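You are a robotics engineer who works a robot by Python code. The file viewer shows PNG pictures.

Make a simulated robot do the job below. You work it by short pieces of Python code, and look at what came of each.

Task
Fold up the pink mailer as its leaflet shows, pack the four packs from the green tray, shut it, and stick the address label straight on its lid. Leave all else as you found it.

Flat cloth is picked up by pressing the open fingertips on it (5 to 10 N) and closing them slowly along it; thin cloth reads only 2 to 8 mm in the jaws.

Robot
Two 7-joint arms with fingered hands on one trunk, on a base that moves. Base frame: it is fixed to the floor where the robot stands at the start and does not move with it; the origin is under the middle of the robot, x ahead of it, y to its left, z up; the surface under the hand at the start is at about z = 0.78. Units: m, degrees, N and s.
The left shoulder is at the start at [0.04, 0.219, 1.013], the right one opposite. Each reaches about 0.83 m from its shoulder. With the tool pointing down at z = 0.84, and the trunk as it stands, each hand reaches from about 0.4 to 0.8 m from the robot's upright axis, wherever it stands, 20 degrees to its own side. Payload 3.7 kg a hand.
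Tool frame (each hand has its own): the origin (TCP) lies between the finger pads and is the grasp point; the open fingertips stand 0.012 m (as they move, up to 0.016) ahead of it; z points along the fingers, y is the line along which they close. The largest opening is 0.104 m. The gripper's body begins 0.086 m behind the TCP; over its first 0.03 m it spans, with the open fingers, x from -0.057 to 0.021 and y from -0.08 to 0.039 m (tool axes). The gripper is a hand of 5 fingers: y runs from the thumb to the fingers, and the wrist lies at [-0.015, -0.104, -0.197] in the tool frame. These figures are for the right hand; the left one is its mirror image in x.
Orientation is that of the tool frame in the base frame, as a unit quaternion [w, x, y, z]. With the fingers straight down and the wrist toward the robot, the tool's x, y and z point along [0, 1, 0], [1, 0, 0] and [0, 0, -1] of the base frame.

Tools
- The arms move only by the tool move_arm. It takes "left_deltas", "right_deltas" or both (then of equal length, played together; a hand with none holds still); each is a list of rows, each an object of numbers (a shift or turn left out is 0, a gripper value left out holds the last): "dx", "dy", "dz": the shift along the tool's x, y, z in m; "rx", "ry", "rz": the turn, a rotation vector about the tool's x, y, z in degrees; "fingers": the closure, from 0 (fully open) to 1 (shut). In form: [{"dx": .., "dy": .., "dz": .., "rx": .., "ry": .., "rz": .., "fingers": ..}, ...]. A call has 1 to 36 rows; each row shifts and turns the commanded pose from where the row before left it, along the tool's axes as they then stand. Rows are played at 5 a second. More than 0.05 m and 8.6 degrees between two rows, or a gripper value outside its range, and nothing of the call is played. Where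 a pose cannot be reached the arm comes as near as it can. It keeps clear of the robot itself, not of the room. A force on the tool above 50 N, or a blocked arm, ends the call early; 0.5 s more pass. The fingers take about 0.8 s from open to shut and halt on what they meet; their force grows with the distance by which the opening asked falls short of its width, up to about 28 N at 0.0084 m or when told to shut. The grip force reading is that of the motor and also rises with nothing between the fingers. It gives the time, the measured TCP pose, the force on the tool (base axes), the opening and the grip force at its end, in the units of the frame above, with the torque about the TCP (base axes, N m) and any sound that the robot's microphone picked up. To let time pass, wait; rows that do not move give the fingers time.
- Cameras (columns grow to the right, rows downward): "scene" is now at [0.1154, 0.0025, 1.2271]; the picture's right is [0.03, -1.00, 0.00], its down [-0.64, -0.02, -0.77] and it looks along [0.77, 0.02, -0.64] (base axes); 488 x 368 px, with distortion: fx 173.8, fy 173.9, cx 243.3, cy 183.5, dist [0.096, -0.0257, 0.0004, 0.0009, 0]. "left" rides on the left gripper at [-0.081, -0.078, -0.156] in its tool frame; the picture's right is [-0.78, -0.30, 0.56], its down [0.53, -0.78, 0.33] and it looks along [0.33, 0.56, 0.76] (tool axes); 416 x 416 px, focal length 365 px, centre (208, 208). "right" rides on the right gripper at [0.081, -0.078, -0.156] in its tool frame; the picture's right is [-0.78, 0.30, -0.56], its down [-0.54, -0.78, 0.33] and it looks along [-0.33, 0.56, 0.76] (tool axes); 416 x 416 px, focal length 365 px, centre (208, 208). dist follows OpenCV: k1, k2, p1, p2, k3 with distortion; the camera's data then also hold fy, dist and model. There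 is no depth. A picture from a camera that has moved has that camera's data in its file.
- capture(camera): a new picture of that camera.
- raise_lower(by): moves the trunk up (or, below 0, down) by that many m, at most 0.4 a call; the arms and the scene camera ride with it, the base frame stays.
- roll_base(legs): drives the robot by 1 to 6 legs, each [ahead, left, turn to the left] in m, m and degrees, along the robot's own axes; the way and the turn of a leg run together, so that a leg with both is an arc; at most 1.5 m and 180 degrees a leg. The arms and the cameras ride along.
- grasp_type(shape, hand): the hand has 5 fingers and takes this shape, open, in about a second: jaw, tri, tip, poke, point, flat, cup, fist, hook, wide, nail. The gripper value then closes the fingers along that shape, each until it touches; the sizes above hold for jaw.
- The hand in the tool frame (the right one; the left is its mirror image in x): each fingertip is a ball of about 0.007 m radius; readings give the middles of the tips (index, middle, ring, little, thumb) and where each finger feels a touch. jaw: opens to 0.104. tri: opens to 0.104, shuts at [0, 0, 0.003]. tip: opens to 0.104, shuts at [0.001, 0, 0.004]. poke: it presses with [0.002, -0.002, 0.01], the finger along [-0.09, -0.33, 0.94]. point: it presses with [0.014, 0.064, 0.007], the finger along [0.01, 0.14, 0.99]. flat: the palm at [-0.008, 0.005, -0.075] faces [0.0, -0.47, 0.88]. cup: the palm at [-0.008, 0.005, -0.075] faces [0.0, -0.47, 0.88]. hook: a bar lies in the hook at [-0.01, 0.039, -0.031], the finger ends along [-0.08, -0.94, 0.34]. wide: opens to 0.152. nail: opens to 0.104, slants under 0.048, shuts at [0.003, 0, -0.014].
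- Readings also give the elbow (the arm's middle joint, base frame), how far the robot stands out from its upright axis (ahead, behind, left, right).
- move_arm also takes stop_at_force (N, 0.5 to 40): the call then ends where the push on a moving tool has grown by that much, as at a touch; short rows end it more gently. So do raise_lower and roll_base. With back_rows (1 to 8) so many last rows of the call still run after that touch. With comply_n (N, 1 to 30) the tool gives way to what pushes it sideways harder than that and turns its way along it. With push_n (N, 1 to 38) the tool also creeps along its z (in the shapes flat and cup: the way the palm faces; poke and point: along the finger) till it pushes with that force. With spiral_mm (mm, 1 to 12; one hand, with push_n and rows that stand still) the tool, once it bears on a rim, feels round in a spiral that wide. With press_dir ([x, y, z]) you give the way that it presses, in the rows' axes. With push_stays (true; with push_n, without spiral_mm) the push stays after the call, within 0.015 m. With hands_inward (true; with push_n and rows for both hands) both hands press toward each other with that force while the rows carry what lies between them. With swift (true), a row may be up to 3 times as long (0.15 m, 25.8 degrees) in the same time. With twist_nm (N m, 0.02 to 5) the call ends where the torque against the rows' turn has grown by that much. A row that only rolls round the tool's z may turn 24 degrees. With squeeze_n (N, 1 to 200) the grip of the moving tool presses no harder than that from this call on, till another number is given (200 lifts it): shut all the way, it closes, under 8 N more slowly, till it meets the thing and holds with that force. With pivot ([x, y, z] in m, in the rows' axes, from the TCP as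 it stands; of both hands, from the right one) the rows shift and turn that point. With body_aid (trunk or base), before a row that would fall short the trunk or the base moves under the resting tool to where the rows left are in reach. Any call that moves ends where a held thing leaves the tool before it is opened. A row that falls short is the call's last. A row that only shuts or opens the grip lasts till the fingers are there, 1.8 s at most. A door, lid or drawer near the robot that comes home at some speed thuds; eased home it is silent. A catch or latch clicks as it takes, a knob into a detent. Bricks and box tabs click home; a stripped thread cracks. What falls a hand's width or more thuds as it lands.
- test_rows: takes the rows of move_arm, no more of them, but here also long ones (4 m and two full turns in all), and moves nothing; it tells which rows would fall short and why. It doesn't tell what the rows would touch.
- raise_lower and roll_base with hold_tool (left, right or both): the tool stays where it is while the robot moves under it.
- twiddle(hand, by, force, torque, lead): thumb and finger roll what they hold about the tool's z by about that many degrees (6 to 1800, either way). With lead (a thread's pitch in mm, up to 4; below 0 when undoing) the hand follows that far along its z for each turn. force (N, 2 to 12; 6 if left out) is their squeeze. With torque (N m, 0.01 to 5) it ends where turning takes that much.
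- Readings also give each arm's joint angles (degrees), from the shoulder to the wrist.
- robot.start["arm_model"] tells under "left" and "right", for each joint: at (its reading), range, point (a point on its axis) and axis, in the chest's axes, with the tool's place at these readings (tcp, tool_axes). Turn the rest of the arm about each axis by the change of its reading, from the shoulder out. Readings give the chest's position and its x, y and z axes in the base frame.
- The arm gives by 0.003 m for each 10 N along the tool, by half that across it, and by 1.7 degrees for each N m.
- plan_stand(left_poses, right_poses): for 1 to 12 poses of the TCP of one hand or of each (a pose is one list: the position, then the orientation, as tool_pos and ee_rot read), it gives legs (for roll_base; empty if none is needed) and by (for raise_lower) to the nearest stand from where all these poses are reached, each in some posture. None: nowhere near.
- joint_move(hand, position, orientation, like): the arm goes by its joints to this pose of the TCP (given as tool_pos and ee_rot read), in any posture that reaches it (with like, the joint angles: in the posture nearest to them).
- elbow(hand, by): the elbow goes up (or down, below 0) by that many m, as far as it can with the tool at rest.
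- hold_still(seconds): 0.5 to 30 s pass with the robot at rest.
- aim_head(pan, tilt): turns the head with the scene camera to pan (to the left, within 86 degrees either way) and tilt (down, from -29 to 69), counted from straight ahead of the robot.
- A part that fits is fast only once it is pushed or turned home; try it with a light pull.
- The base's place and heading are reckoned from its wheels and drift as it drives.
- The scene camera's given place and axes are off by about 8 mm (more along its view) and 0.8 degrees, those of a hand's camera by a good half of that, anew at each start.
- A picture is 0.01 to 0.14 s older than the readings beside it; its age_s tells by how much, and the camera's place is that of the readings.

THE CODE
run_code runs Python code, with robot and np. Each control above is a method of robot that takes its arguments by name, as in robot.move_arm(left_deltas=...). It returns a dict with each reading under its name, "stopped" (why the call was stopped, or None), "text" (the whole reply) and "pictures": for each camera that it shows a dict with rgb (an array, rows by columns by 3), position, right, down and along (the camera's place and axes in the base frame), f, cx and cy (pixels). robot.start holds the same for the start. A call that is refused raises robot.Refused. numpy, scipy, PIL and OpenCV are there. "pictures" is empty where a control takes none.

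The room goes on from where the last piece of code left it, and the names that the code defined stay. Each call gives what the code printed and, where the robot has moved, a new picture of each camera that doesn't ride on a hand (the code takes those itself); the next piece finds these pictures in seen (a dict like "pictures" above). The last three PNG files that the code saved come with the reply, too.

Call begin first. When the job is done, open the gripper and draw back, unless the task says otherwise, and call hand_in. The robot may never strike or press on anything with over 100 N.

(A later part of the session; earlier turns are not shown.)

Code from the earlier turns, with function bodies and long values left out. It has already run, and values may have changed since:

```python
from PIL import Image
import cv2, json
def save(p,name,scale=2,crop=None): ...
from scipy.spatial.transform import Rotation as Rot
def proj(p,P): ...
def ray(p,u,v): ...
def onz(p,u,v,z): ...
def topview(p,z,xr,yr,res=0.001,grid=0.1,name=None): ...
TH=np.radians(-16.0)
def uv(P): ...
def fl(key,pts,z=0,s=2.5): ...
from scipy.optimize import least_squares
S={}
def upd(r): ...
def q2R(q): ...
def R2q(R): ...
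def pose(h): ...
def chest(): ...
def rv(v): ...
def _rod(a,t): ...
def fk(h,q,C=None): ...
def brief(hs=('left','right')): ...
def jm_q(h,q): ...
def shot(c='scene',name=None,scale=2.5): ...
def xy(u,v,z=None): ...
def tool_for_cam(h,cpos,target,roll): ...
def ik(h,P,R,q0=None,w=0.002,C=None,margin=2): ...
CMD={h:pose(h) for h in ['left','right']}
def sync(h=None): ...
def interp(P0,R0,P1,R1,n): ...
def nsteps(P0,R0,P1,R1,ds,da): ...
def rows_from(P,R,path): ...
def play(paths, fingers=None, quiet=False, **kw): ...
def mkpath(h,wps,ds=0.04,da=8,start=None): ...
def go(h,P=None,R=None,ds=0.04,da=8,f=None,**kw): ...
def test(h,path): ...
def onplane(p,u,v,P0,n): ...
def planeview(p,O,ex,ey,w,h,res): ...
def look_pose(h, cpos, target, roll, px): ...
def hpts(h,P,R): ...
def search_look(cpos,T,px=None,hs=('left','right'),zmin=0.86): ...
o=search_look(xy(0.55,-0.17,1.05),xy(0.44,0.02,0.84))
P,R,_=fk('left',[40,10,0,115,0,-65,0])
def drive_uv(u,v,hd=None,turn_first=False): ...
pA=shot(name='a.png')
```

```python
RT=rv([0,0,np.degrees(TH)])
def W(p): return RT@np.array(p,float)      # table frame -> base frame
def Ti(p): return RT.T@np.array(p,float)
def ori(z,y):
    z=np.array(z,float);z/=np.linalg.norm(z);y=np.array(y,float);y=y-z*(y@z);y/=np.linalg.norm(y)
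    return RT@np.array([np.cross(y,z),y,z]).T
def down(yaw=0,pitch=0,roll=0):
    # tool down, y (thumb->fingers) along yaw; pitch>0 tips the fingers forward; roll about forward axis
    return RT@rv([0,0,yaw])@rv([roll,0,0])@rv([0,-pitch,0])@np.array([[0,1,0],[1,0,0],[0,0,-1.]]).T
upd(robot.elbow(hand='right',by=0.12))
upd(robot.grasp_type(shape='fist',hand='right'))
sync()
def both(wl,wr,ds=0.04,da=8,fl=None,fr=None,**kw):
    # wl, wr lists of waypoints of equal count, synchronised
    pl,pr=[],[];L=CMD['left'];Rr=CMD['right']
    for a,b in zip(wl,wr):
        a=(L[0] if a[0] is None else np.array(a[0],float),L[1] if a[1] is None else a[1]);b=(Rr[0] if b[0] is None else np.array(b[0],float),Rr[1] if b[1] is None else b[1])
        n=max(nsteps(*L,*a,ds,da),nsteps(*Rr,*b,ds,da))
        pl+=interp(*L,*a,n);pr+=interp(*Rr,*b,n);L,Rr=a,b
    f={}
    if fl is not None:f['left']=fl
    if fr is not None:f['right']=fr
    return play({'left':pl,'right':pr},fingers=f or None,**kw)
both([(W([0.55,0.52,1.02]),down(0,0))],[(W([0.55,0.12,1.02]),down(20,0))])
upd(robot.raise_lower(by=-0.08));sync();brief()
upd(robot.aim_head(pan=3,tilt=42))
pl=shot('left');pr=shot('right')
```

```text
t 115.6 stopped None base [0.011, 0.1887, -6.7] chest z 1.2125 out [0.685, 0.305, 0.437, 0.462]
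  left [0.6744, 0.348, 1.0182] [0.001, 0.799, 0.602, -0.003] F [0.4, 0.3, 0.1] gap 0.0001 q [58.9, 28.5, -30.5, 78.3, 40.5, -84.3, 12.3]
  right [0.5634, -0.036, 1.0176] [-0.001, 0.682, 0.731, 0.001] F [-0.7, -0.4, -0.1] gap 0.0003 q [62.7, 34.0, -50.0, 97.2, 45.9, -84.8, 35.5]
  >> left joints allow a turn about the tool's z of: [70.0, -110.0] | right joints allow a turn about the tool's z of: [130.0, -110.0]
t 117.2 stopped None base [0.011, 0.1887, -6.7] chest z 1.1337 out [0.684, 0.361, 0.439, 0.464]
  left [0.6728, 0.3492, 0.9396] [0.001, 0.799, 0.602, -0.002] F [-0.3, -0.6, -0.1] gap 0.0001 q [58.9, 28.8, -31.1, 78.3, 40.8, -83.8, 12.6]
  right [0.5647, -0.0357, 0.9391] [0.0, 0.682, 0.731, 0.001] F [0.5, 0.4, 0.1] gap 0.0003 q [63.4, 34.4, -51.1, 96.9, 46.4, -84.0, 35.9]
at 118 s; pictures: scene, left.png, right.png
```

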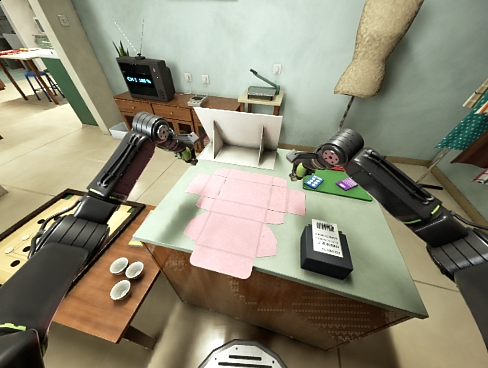

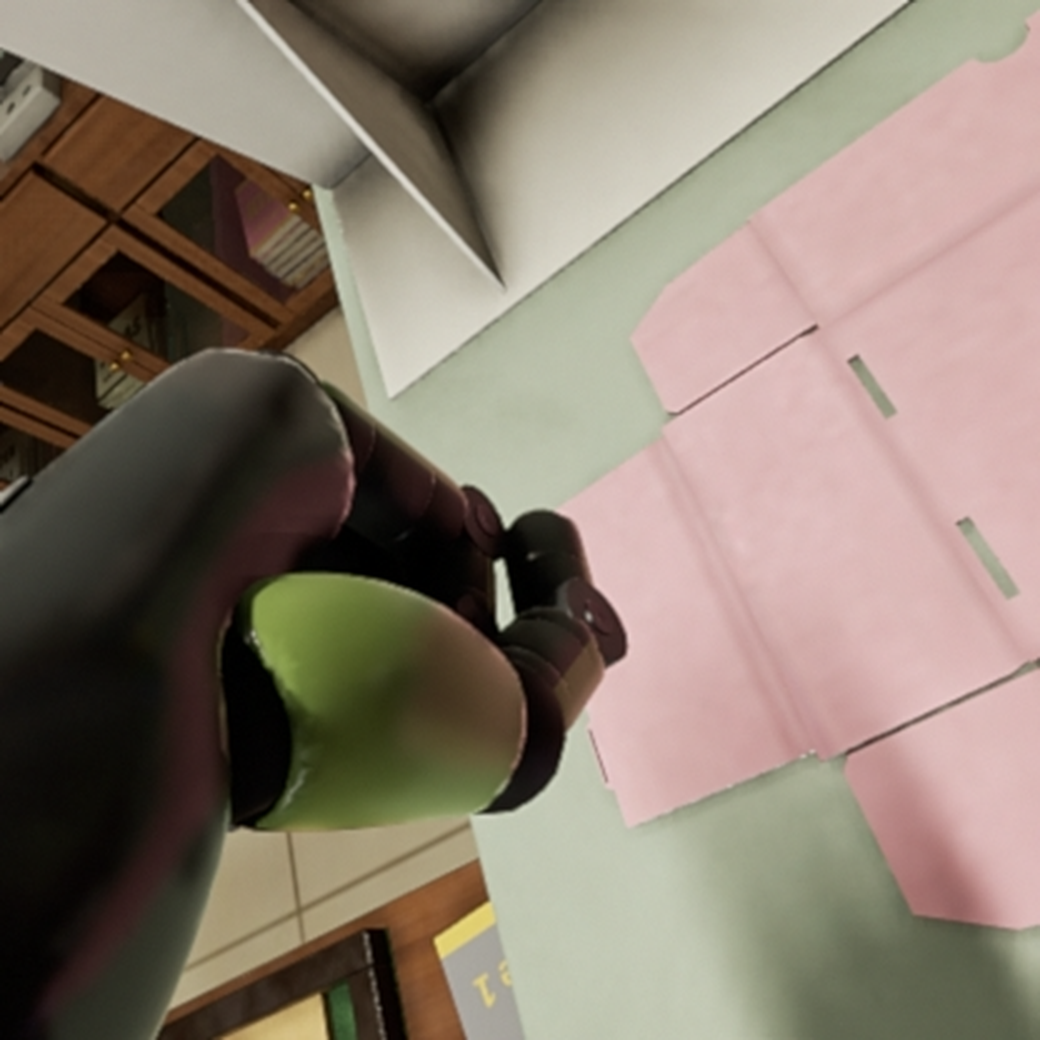

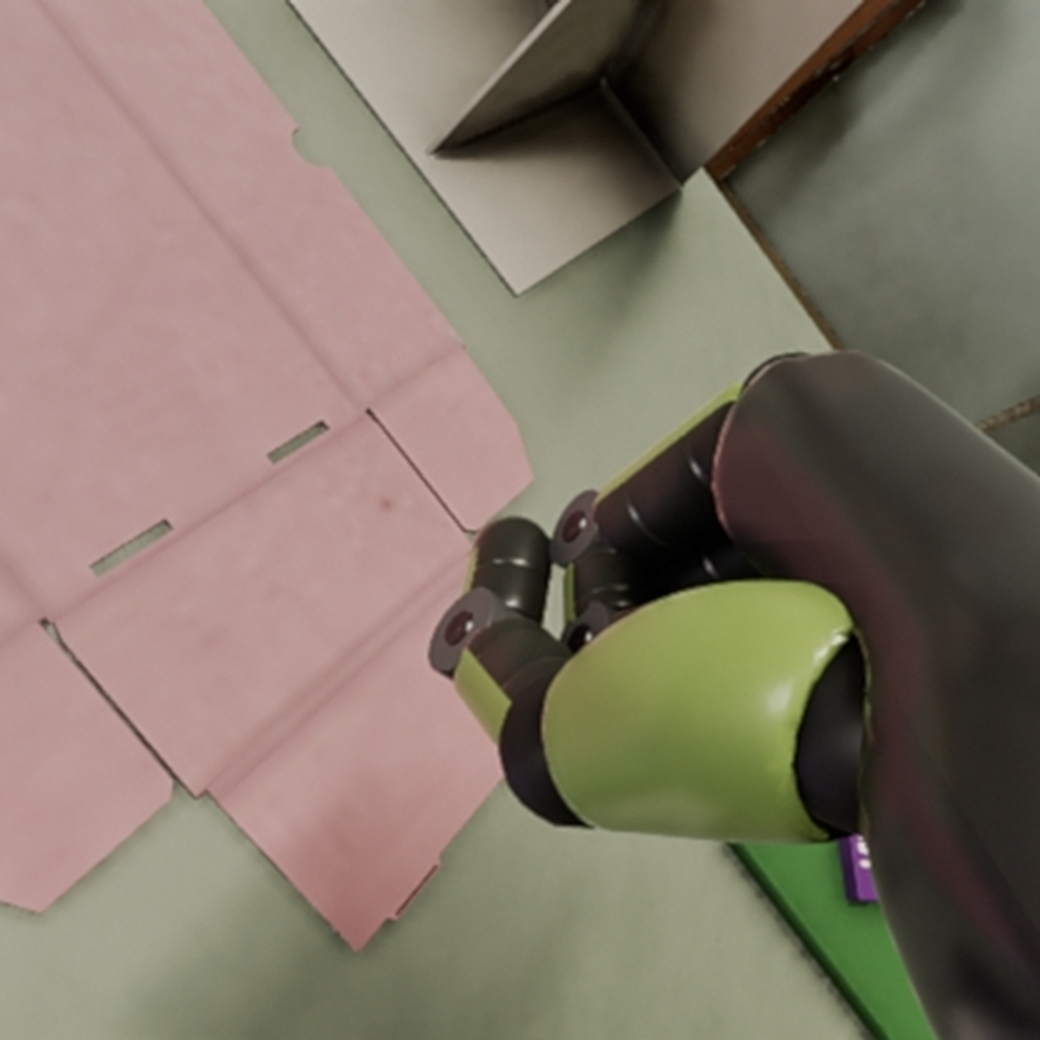

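```python
go('right',W([0.55,0.13,0.98]),down(0,0),quiet=True)
o=search_look(W([0.52,0.43,1.04]),W([0.55,0.13,1.01]),hs=('left',),px=(280,110))
```

```text
left -180 [0.505 0.251] 1.105 zmin 1.018 [ 46.   9. -14.  86.  98. -78. 165.] elb [0.32 0.42 0.93]
left -160 [0.479 0.25 ] 1.089 zmin 0.995 [ 40.   9. -12.  88.  98. -79. 142.] elb [0.3  0.41 0.91]
left -140 [0.46  0.251] 1.064 zmin 0.969 [ 37.   8. -11.  87.  99. -81. 117.] elb [0.28 0.41 0.89]
left -120 [0.45  0.253] 1.035 zmin 0.928 [ 36.   6.  -9.  81.  99. -86.  91.] elb [0.28 0.4  0.89]
left -100 [0.451 0.256] 1.005 zmin 0.899 [ 38.   4.  -6.  72.  97. -90.  65.] elb [0.29 0.39 0.9 ]
left -80 [0.462 0.26 ] 0.977 zmin 0.886 [ 43.   2.  -5.  59.  95. -94.  37.] elb [0.31 0.38 0.92]
left -60 [0.482 0.264] 0.954 zmin 0.888 [ 52.   1.  -5.  42.  92. -96.   9.] elb [0.34 0.37 0.95]
left -40 [0.509 0.268] 0.94 zmin 0.892 [ 70.   1. -38.   7. 121. -94. -28.] elb [0.38 0.36 1.04]
left 100 [0.612 0.265] 1.07 zmin 1.021 [  75.    6.  -29.   37.  108.  -81. -136.] elb [0.39 0.38 1.07]
left 120 [0.591 0.261] 1.093 zmin 1.018 [  73.   17.  -47.   56.  125.  -68. -150.] elb [0.38 0.44 1.06]
left 140 [0.565 0.257] 1.107 zmin 1.018 [ 93.  31. -95.  69.  -3.  49. -13.] elb [0.38 0.51 1.15]
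left 160 [0.535 0.254] 1.111 zmin 1.02 [ 82.  35. -80.  79. -18.  45. -24.] elb [0.36 0.53 1.1 ]
at 120 s; pictures: scene
```

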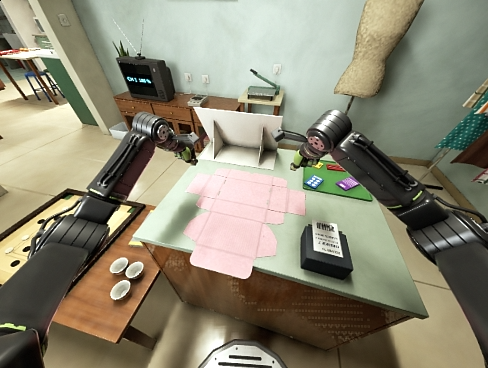

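```python
h,roll,P,R,q=[x for x in o if x[1]==-80][0]
pa=mkpath('left',[(P+[0,0,0.04],R),(P,R)]);print(test('left',pa)[:100])
play({'left':pa})
def toolview(p,h,x0=0.0,res=0.0004):
    P,R=pose(h)
    return planeview(p,P+R@np.array([x0,-0.1,-0.13]),R[:,1],R[:,2],0.22,0.16,res)
def gridded(im,res=0.0004):
    im=im.copy();ov=im.copy()
    for y in np.arange(-0.1,0.12,0.02):
        j=int((y+0.1)/res);cv2.line(ov,(j,0),(j,im.shape[0]),(255,255,0) if abs(y)<1e-6 else (0,0,255),1)
    for z in np.arange(-0.12,0.03,0.02):
        i=int((z+0.13)/res);cv2.line(ov,(0,i),(im.shape[1],i),(255,255,0) if abs(z)<1e-6 else (0,0,255),1)
    return cv2.addWeighted(ov,0.35,im,0.65,0)
TIPS={};ims=[]
for sh,f in [('nail',None),('nail',0.6),('nail',0.8),('nail',1.0),('point',None),('poke',None),('tip',1.0),('jaw',1.0),('jaw',0.0),('hook',None),('flat',None),('wide',None)]:
    if S['right_shape']!=sh: upd(robot.grasp_type(shape=sh,hand='right'))
    if f is not None: upd(robot.move_arm(right_deltas=[{'fingers':f}]))
    p=robot.capture(camera='left')['pictures']['left']
    TIPS[(sh,f)]=S['right_fingertips'];print(sh,f,S['right_finger_gap'],S['right_fingertips'])
    im=gridded(toolview(p,'right'));cv2.putText(im,f'{sh} {f}',(5,20),0,0.7,(255,0,0),2);ims.append(im)
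for k in range(3):
    a=ims[4*k:4*k+4];Image.fromarray(np.vstack([np.hstack(a[:2]),np.hstack(a[2:])])).save(f'sh{k}.png')
```

```text
every row is in reach
left fingertips at the last pose, as now bent (base frame): [[0.556, 0.162, 0.
t 123.5 stopped None base [0.011, 0.1887, -6.7] chest z 1.1318 out [0.618, 0.362, 0.32, 0.431]
  left [0.5145, 0.1211, 0.9744] [-0.135, -0.523, -0.328, 0.775] F [-1.1, 0.5, 0.2] gap 0.0001 q [43.8, 8.1, -16.4, 59.8, 104.9, -87.7, 36.8]
  >> left joints allow a turn about the tool's z of: [70.0, -60.0]
nail None 0.0914 [[0.0008, 0.0562, 0.0025], [-0.0092, -0.004, -0.0481], [-0.0247, -0.0088, -0.0567], [-0.0362, -0.0085, -0.0633], [0.0037, -0.0553, 0.0035]]
nail 0.6 0.0414 [[0.0007, 0.0276, -0.0125], [-0.0093, -0.0044, -0.0469], [-0.0248, -0.007, -0.0552], [-0.0376, -0.0084, -0.0618], [0.0011, -0.0287, -0.0142]]
nail 0.8 0.0195 [[0.0032, 0.0173, -0.0142], [-0.0075, -0.0037, -0.0472], [-0.0248, -0.007, -0.0552], [-0.0357, -0.009, -0.0608], [0.0017, -0.0183, -0.0147]]
nail 1.0 0.0 [[0.0051, 0.0044, -0.0128], [-0.0091, -0.003, -0.0468], [-0.0248, -0.007, -0.0552], [-0.0357, -0.0078, -0.0616], [0.0025, -0.0054, -0.015]]
point None 0.0 [[0.0137, 0.0662, -0.0014], [-0.0094, -0.007, -0.0557], [-0.0252, -0.0111, -0.0558], [-0.0378, -0.0107, -0.062], [0.0178, 0.0336, -0.0278]]
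poke None 0.0 [[0.0017, 0.0026, 0.0044], [-0.0093, -0.0041, -0.0445], [-0.0247, -0.0068, -0.0489], [-0.0375, -0.0087, -0.0553], [0.0108, 0.0023, -0.0389]]
tip 1.0 0.0141 [[0.0, 0.0206, 0.0045], [-0.0098, -0.0045, -0.0471], [-0.0247, -0.0071, -0.0545], [-0.0365, -0.0084, -0.0608], [0.0005, -0.01, 0.0025]]
jaw 1.0 0.0 [[0.0063, 0.0024, 0.0048], [-0.0104, 0.0026, 0.0026], [-0.0266, 0.004, 0.001], [-0.0423, 0.006, -0.0123], [0.0009, -0.0054, 0.0031]]
jaw 0.0 0.1018 [[0.0055, 0.0583, 0.0031], [-0.0111, 0.0592, 0.0048], [-0.0275, 0.059, 0.0004], [-0.0429, 0.056, -0.0179], [0.0, -0.0588, 0.0019]]
hook None 0.0399 [[0.0082, 0.0348, -0.0146], [-0.0094, 0.0405, -0.0069], [-0.0278, 0.0319, -0.0159], [-0.0479, 0.0224, -0.0288], [0.0495, 0.0492, -0.0419]]
flat None 0.0959 [[0.0125, 0.0915, -0.021], [-0.0105, 0.101, -0.0152], [-0.0319, 0.0921, -0.0198], [-0.054, 0.0724, -0.0321], [0.0407, 0.0557, -0.0462]]
wide None 0.1276 [[0.0066, 0.0829, -0.0149], [-0.0102, 0.0849, -0.0137], [-0.0281, 0.0863, -0.0176], [-0.0465, 0.0768, -0.0364], [0.0097, -0.0741, -0.0082]]
at 150 s; pictures: scene, sh0.png, sh1.png, sh2.png
```

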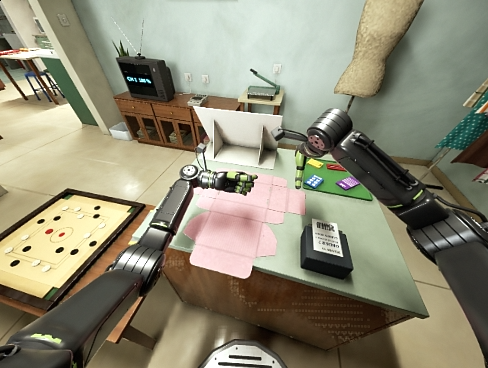

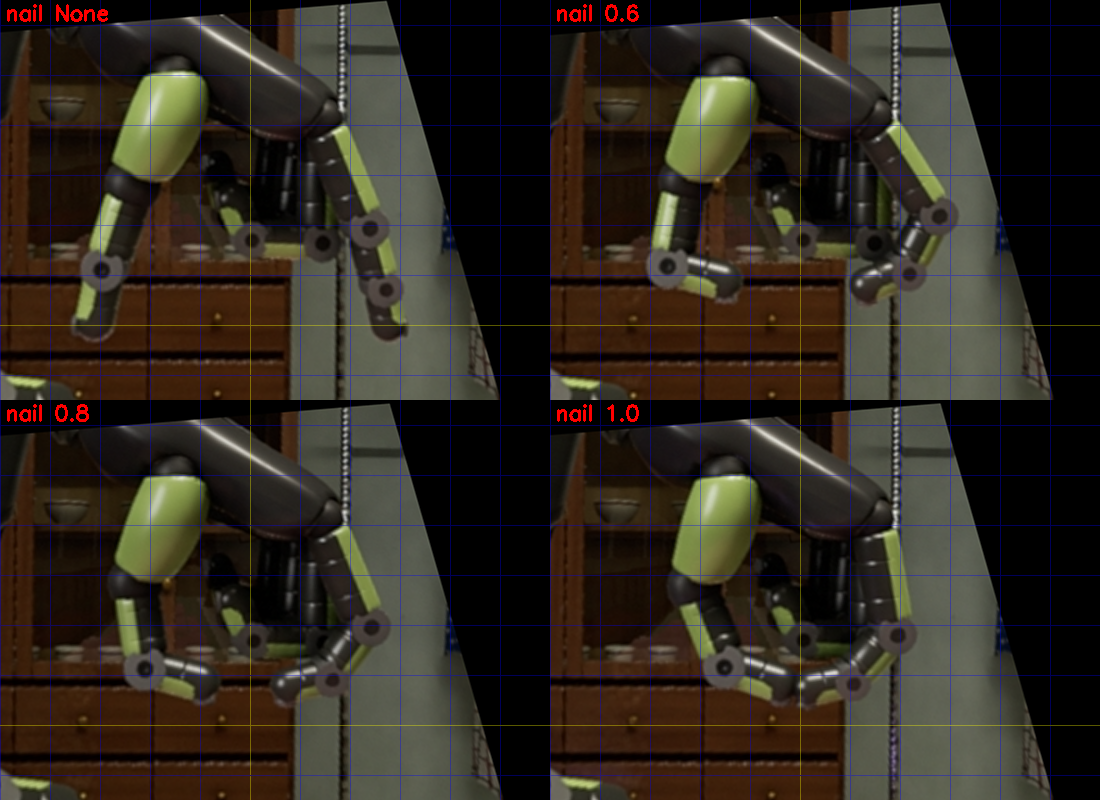

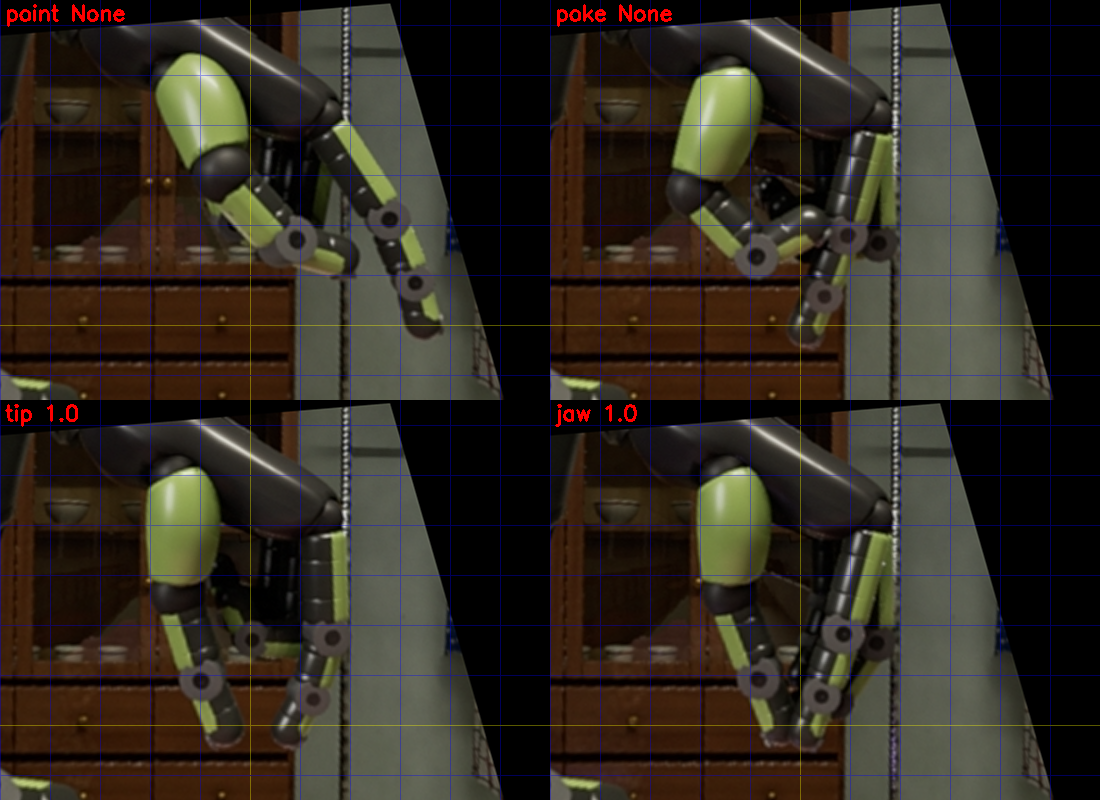

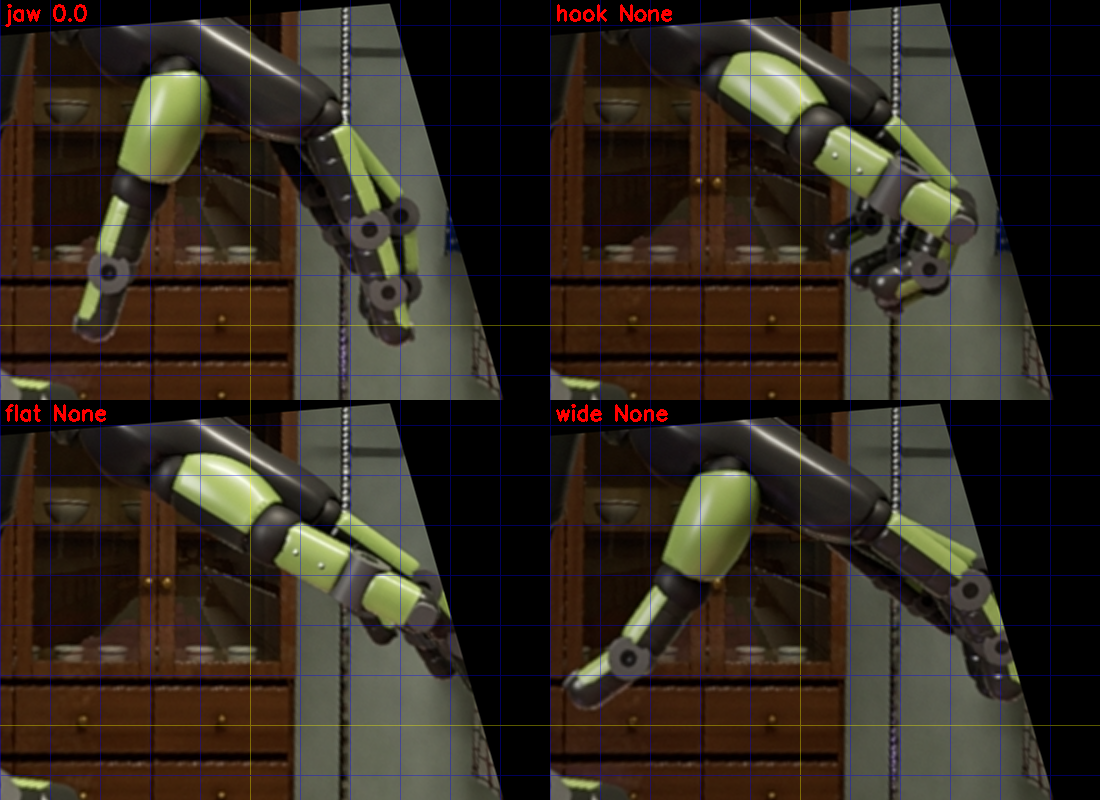

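```python
upd(robot.grasp_type(shape='fist',hand='right'));sync()
both([(W([0.50,0.45,1.0]),down(-30,0)),(W([0.50,0.58,1.0]),down(-30,0))],[(None,None),(W([0.5,0.0,1.02]),down(20,0))],quiet=True)
VW=[]
def snap(h):
    upd(robot.hold_still(seconds=0.5))
    p=robot.capture(camera=h)['pictures'][h];p['tool']=pose(h);p['hand']=h;return p
for h,lst in [('left',[([0.55,0.55,0.97],-50,-10,0),([0.45,0.50,0.97],-70,0,0),([0.40,0.50,1.0],-45,-25,0),([0.55,0.40,0.95],-20,-20,0),([0.5,0.36,0.95],-60,0,0),([0.45,0.55,0.92],-90,10,0),([0.50,0.60,1.0],-30,0,0)]),
              ('right',[([0.52,0.12,0.98],50,-10,0),([0.45,0.17,0.98],70,0,0),([0.40,0.17,1.0],45,-25,0),([0.53,0.25,0.95],20,-20,0),([0.5,0.28,0.95],60,0,0),([0.50,0.14,0.94],90,10,0),([0.5,0.0,1.02],20,0,0)])]:
    for P,yw,pt,rl in lst:
        pa=mkpath(h,[(W(P),down(yw,pt,rl))]);t=test(h,pa)
        if not t.startswith('every'): print(h,P,t[:120]);continue
        play({h:pa},quiet=True);VW.append(snap(h))
print(len(VW))
def tv(p,z=0.782,ur=(0.2,0.82),vr=(0.02,0.66),res=0.001):
    return planeview(p,W([ur[1],vr[1],z]),W([0,-1,0]),W([-1,0,0]),vr[1]-vr[0],ur[1]-ur[0],res)
ims=[cv2.resize(tv(p),None,fx=0.5,fy=0.5,interpolation=cv2.INTER_AREA) for p in VW]
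while len(ims)%4: ims.append(ims[0]*0)
Image.fromarray(np.vstack([np.hstack(ims[i:i+4]) for i in range(0,len(ims),4)])).save('views.png')
```

```text
14
at 187 s; pictures: scene, views.png
```

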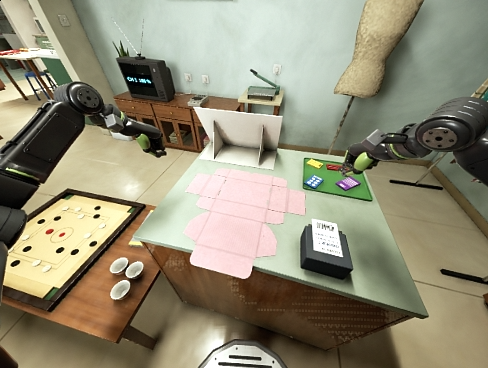

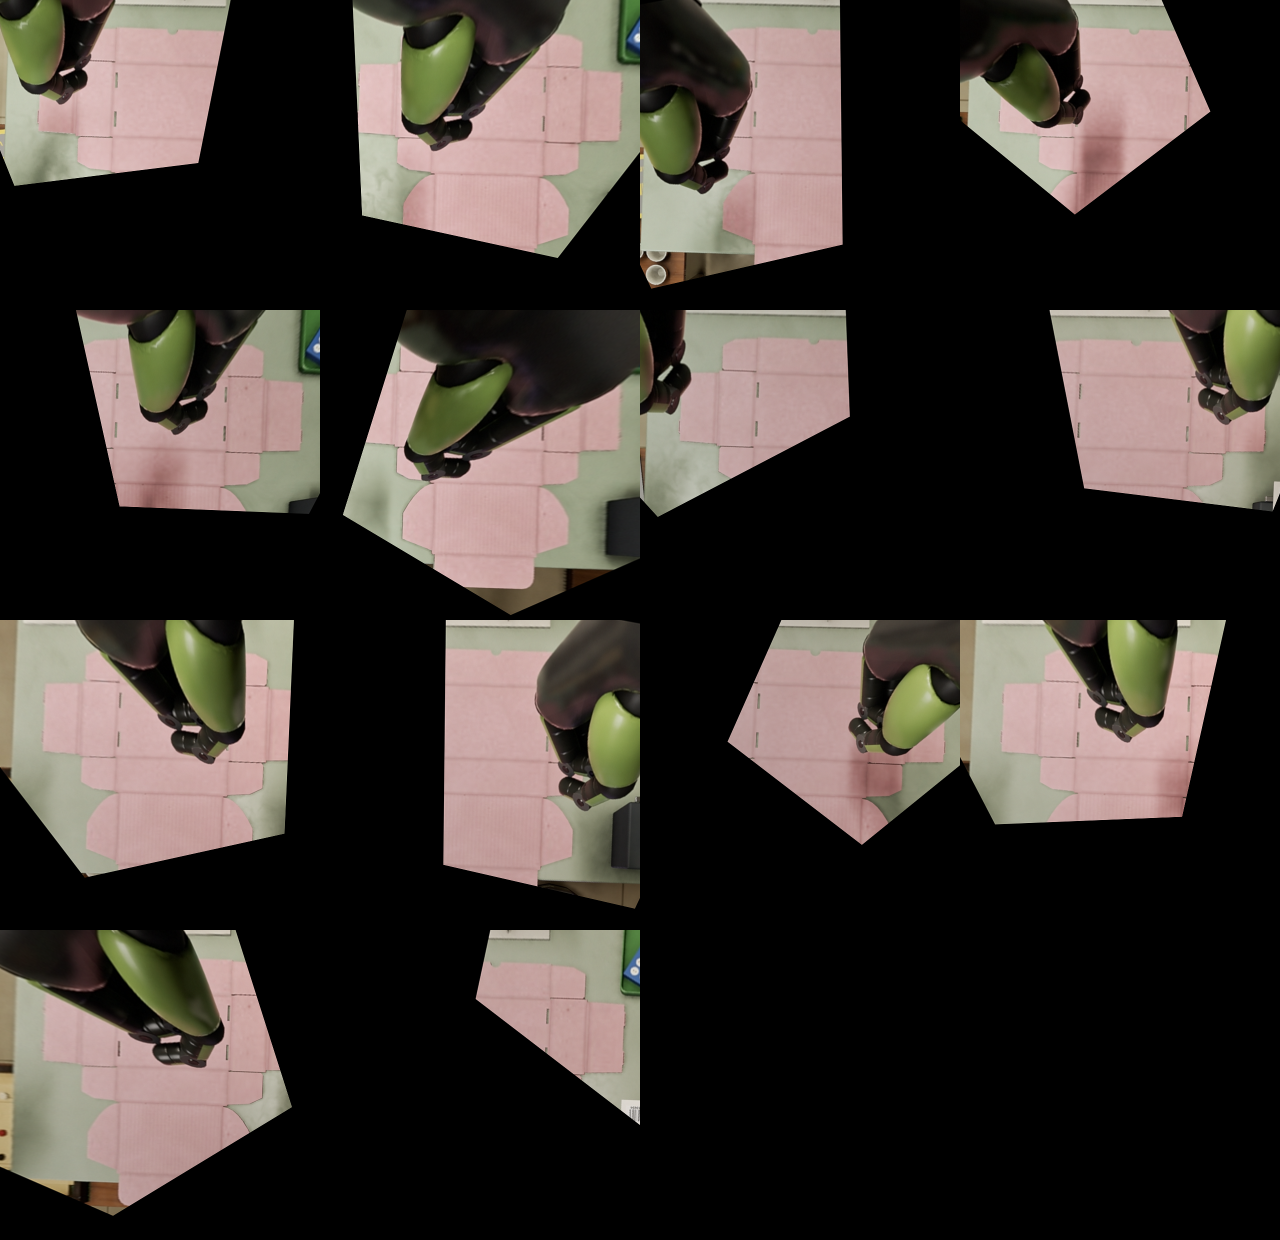

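```python
def pinkness(rgb):
    a=rgb.astype(np.float32)+8
    return (a[...,0]-a[...,1])/(a[...,0]+a[...,1])
HM={}
for h in ['left','right']:
    st=np.array([p['rgb'].astype(np.float32) for p in VW if p['hand']==h])
    m=np.zeros((416,416),np.uint8)
    poly=np.array([(0,180),(75,130),(125,132),(205,190),(240,200),(260,255),(230,320),(180,345),(100,345),(75,416),(0,416)])
    if h=='right': poly=np.c_[416-poly[:,0],poly[:,1]]
    cv2.fillPoly(m,[poly.astype(np.int32)],255);HM[h]=cv2.dilate(m,np.ones((9,9),np.uint8))
def withcal(p,x):
    # x: 6 params (shift in camera axes, rotvec in camera axes)
    Rc=np.array([p['right'],p['down'],p['along']]).T
    Rc=Rot.from_matrix(Rc).as_matrix()
    R2=Rc@Rot.from_rotvec(x[3:6]).as_matrix();q=dict(p);q['position']=np.array(p['position'])+Rc@x[:3];q['right'],q['down'],q['along']=R2.T
    return q
CAL={'left':np.zeros(6),'right':np.zeros(6),'scene':np.zeros(6)};ZB=0.782
def calib_round(search):
    global ZB
    res=0.0005;maps=[];valid=[];PV=[withcal(p,CAL[p['hand']]) for p in VW]
    for p in PV:
        q=dict(p);q['rgb']=pinkness(p['rgb']);maps.append(tv(q,ZB,res=res))
        q['rgb']=(255-HM[p['hand']]);valid.append(tv(q,ZB,res=res)>250)
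    def toW(x,y): return W([0.82-y*res,0.66-x*res,ZB])
    obs=[];hw=22
    for i,m in enumerate(maps):
        vm=cv2.erode(valid[i].astype(np.uint8),np.ones((2*hw+3,2*hw+3),np.uint8),borderValue=0)
        vm[:90]=0;vm[:,1240:]=0;vm[:,:100]=0;vm[900:,1100:]=0;vm[1000:]=0
        c=cv2.goodFeaturesToTrack(cv2.GaussianBlur(m,(0,0),2),25,0.08,30,mask=vm,blockSize=15)
        if c is None: continue
        for x,y in c[:,0].astype(int):
            t=m[y-hw:y+hw+1,x-hw:x+hw+1]
            for j,m2 in enumerate(maps):
                s=hw+search
                if j==i or y-s<0 or x-s<0 or y+s+1>m.shape[0] or x+s+1>m.shape[1]: continue
                r=cv2.matchTemplate(m2[y-s:y+s+1,x-s:x+s+1],t,cv2.TM_CCOEFF_NORMED);_,mx,_,(a,b)=cv2.minMaxLoc(r)
                if mx<0.9 or min(a,b)==0 or max(a,b)==2*search: continue
                x2,y2=x+a-search,y+b-search
                if not valid[j][y2-hw:y2+hw+1,x2-hw:x2+hw+1].all(): continue
                obs.append((i,j,*proj(PV[i],toW(x,y)),*proj(PV[j],toW(x2,y2))))
    obs=np.array(obs);I=obs[:,0].astype(int);J=obs[:,1].astype(int)
    def f(x):
        Q=[withcal(p,x[:6] if p['hand']=='left' else x[6:12]) for p in VW]
        O=np.array([q['position'] for q in Q]);RR=np.array([[q['right'],q['down'],q['along']] for q in Q])
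        def back(k,uvp):
            d=np.c_[(uvp-208)/364.8,np.ones(len(k))];d=np.einsum('ni,nij->nj',d,RR[k]);return O[k]+d*((x[12]-O[k][:,2])/d[:,2])[:,None]
        e=(back(I,obs[:,2:4])-back(J,obs[:,4:6]))[:,:2].ravel()*1000
        return np.r_[e,x[:3]/0.004*3,x[3:6]/0.009*3,x[6:9]/0.004*3,x[9:12]/0.009*3]
    x0=np.r_[CAL['left'],CAL['right'],ZB]
    s=least_squares(f,x0,loss='soft_l1',f_scale=0.7,x_scale=0.001)
    print(len(obs),'before',np.median(abs(f(x0)[:-12])),'after',np.median(abs(f(s.x)[:-12])),s.x.round(4))
    CAL['left'],CAL['right'],ZB=s.x[:6],s.x[6:12],s.x[12]
calib_round(30);calib_round(10)
def mosaic(ps,z,ur,vr,res):
    acc=0;wt=0
    for p in ps:
        q=withcal(p,CAL[p['hand']]);im=tv(q,z,ur,vr,res).astype(np.float32);q['rgb']=255-HM[p['hand']];v=(tv(q,z,ur,vr,res)>250).astype(np.float32)
        v=cv2.GaussianBlur(cv2.erode(v,np.ones((15,15))),(0,0),3);acc=acc+im*v[...,None];wt=wt+v
    return (acc/np.maximum(wt,1e-3)[...,None]).clip(0,255).astype(np.uint8)
M=mosaic(VW,ZB,(0.2,0.82),(0.02,0.66),0.0005);Image.fromarray(M).save('mosaic.png')
```

```text
609 before 2.6081477319978146 after 0.6100448078429632 [-4.200e-03 -1.000e-03 -1.700e-03  3.100e-03  1.600e-03  6.200e-03
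  1.700e-03 -2.400e-03  5.000e-04  4.300e-03  2.900e-03  4.600e-03
  7.834e-01]
587 before 0.6184495258777511 after 0.6265165345302193 [-4.100e-03 -8.000e-04 -1.800e-03  3.200e-03  1.500e-03  6.100e-03
  1.700e-03 -2.400e-03  5.000e-04  4.600e-03  2.800e-03  4.700e-03
  7.834e-01]
at 187 s; pictures: mosaic.png
```

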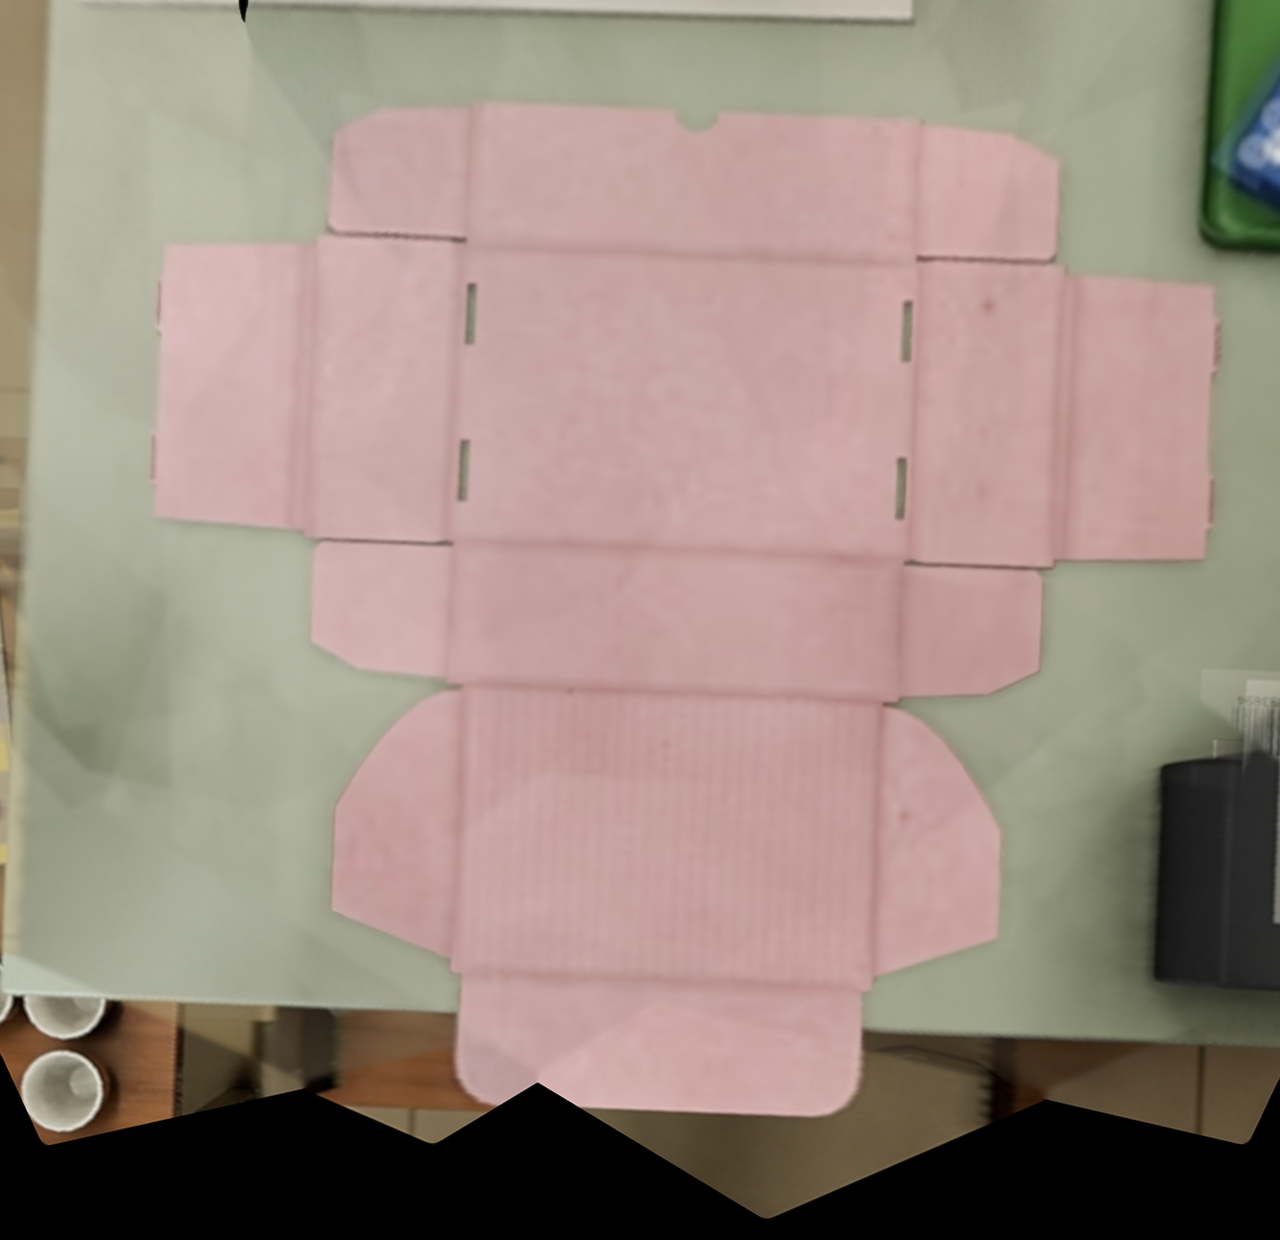

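```python
BX={'o':W([0.6196,0.3172,0.0]),'a':np.degrees(TH)-2.29}
Z0=0.7815
def RB(): return rv([0,0,BX['a']])
def B(p): return RB()@np.array(p,float)+np.array([BX['o'][0],BX['o'][1],Z0])
def Bi(P): return (np.array(P,float)-np.array([BX['o'][0],BX['o'][1],Z0]))@RB()
def cal(p): return withcal(p,CAL[p['hand']])
def bview(p,z=0.002,xr=(-0.38,0.17),yr=(-0.29,0.29),res=0.0005):
    return planeview(p,B([xr[1],yr[1],z]),RB()@[0,-1,0],RB()@[-1,0,0],yr[1]-yr[0],xr[1]-xr[0],res)
def bmosaic(ps,z=0.002,xr=(-0.38,0.17),yr=(-0.29,0.29),res=0.0005):
    acc=0;wt=0
    for p in ps:
        q=cal(p);im=bview(q,z,xr,yr,res).astype(np.float32);q['rgb']=255-HM[p['hand']];v=(bview(q,z,xr,yr,res)>250).astype(np.float32)
        v=cv2.GaussianBlur(cv2.erode(v,np.ones((15,15))),(0,0),3);acc=acc+im*v[...,None];wt=wt+v
    return (acc/np.maximum(wt,1e-3)[...,None]).clip(0,255).astype(np.uint8)
M=bmosaic(VW);Image.fromarray(M).save('mosaic.png')
from scipy.signal import find_peaks
G=M.astype(float).mean(2);Pk=pinkness(M)
def prof_x(y0,y1):
    j0,j1=sorted([int((0.29-y0)/0.0005),int((0.29-y1)/0.0005)]);g=G[:,j0:j1].mean(1);k=Pk[:,j0:j1].mean(1)
    pk=find_peaks(-g,prominence=3)[0];ed=np.where(np.diff((k>0.035).astype(int))!=0)[0]
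    print('y',y0,y1,'dark x',(0.17-pk*0.0005).round(4),'edges',(0.17-(ed+.5)*0.0005).round(4))
def prof_y(x0,x1):
    j0,j1=sorted([int((0.17-x0)/0.0005),int((0.17-x1)/0.0005)]);g=G[j0:j1].mean(0);k=Pk[j0:j1].mean(0)
    pk=find_peaks(-g,prominence=3)[0];ed=np.where(np.diff((k>0.035).astype(int))!=0)[0]
    print('x',x0,x1,'dark y',(0.29-pk*0.0005).round(4),'edges',(0.29-(ed+.5)*0.0005).round(4))
prof_x(-0.06,-0.02);prof_x(0.12,0.14);prof_x(0.19,0.2);prof_x(0.25,0.255)
prof_y(-0.015,0.015);prof_y(0.035,0.045);prof_y(0.09,0.12);prof_y(-0.12,-0.09);prof_y(-0.25,-0.22);prof_y(-0.32,-0.3)
```

```text
y -0.06 -0.02 dark x [ 0.0735 -0.0745 -0.1455 -0.2195 -0.2895 -0.3565] edges [0.1458]
y 0.12 0.14 dark x [ 0.0765 -0.052  -0.0765 -0.1445 -0.261  -0.2785 -0.321  -0.3455 -0.3575] edges [ 0.1423 -0.1423 -0.1572 -0.2752 -0.3097 -0.3698]
y 0.19 0.2 dark x [ 0.073  -0.073  -0.197  -0.2925 -0.312  -0.3195 -0.3345] edges [ 0.0718 -0.0722 -0.3107 -0.3562]
y 0.25 0.255 dark x [ 0.132   0.072  -0.071  -0.1645 -0.2    -0.32   -0.329  -0.3515 -0.355 ] edges [ 0.0688 -0.0693 -0.3103 -0.3718]
x -0.015 0.015 dark y [ 0.1945  0.1875  0.116   0.025  -0.036  -0.1145 -0.151  -0.1855 -0.1925] edges [ 0.2638 -0.2633]
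x 0.035 0.045 dark y [ 0.265   0.2535  0.1875  0.153   0.11    0.043  -0.018  -0.068  -0.1085
 -0.115  -0.1535 -0.1855 -0.193  -0.2355 -0.2645] edges [ 0.2668  0.1102  0.1077 -0.1078 -0.1098 -0.2658]
x 0.09 0.12 dark y [ 0.185   0.173   0.113  -0.015  -0.111  -0.159  -0.1835 -0.256 ] edges [ 0.1822 -0.1833]
x -0.12 -0.09 dark y [ 0.2595  0.185   0.113   0.0295 -0.1115 -0.1825] edges [ 0.1832 -0.1833]
x -0.25 -0.22 dark y [ 0.168   0.158   0.14    0.105   0.0725  0.0645 -0.019  -0.027  -0.0735
 -0.104  -0.247 ] edges [ 0.1677 -0.1672]
x -0.32 -0.3 dark y [ 0.274   0.24    0.2025  0.1765  0.1045  0.057  -0.078  -0.1035 -0.2705] edges [ 0.2782  0.2402  0.1592 -0.1048 -0.1698 -0.1703 -0.1728 -0.2422 -0.2432
 -0.2438 -0.2693 -0.2723]
at 187 s; pictures: mosaic.png
```

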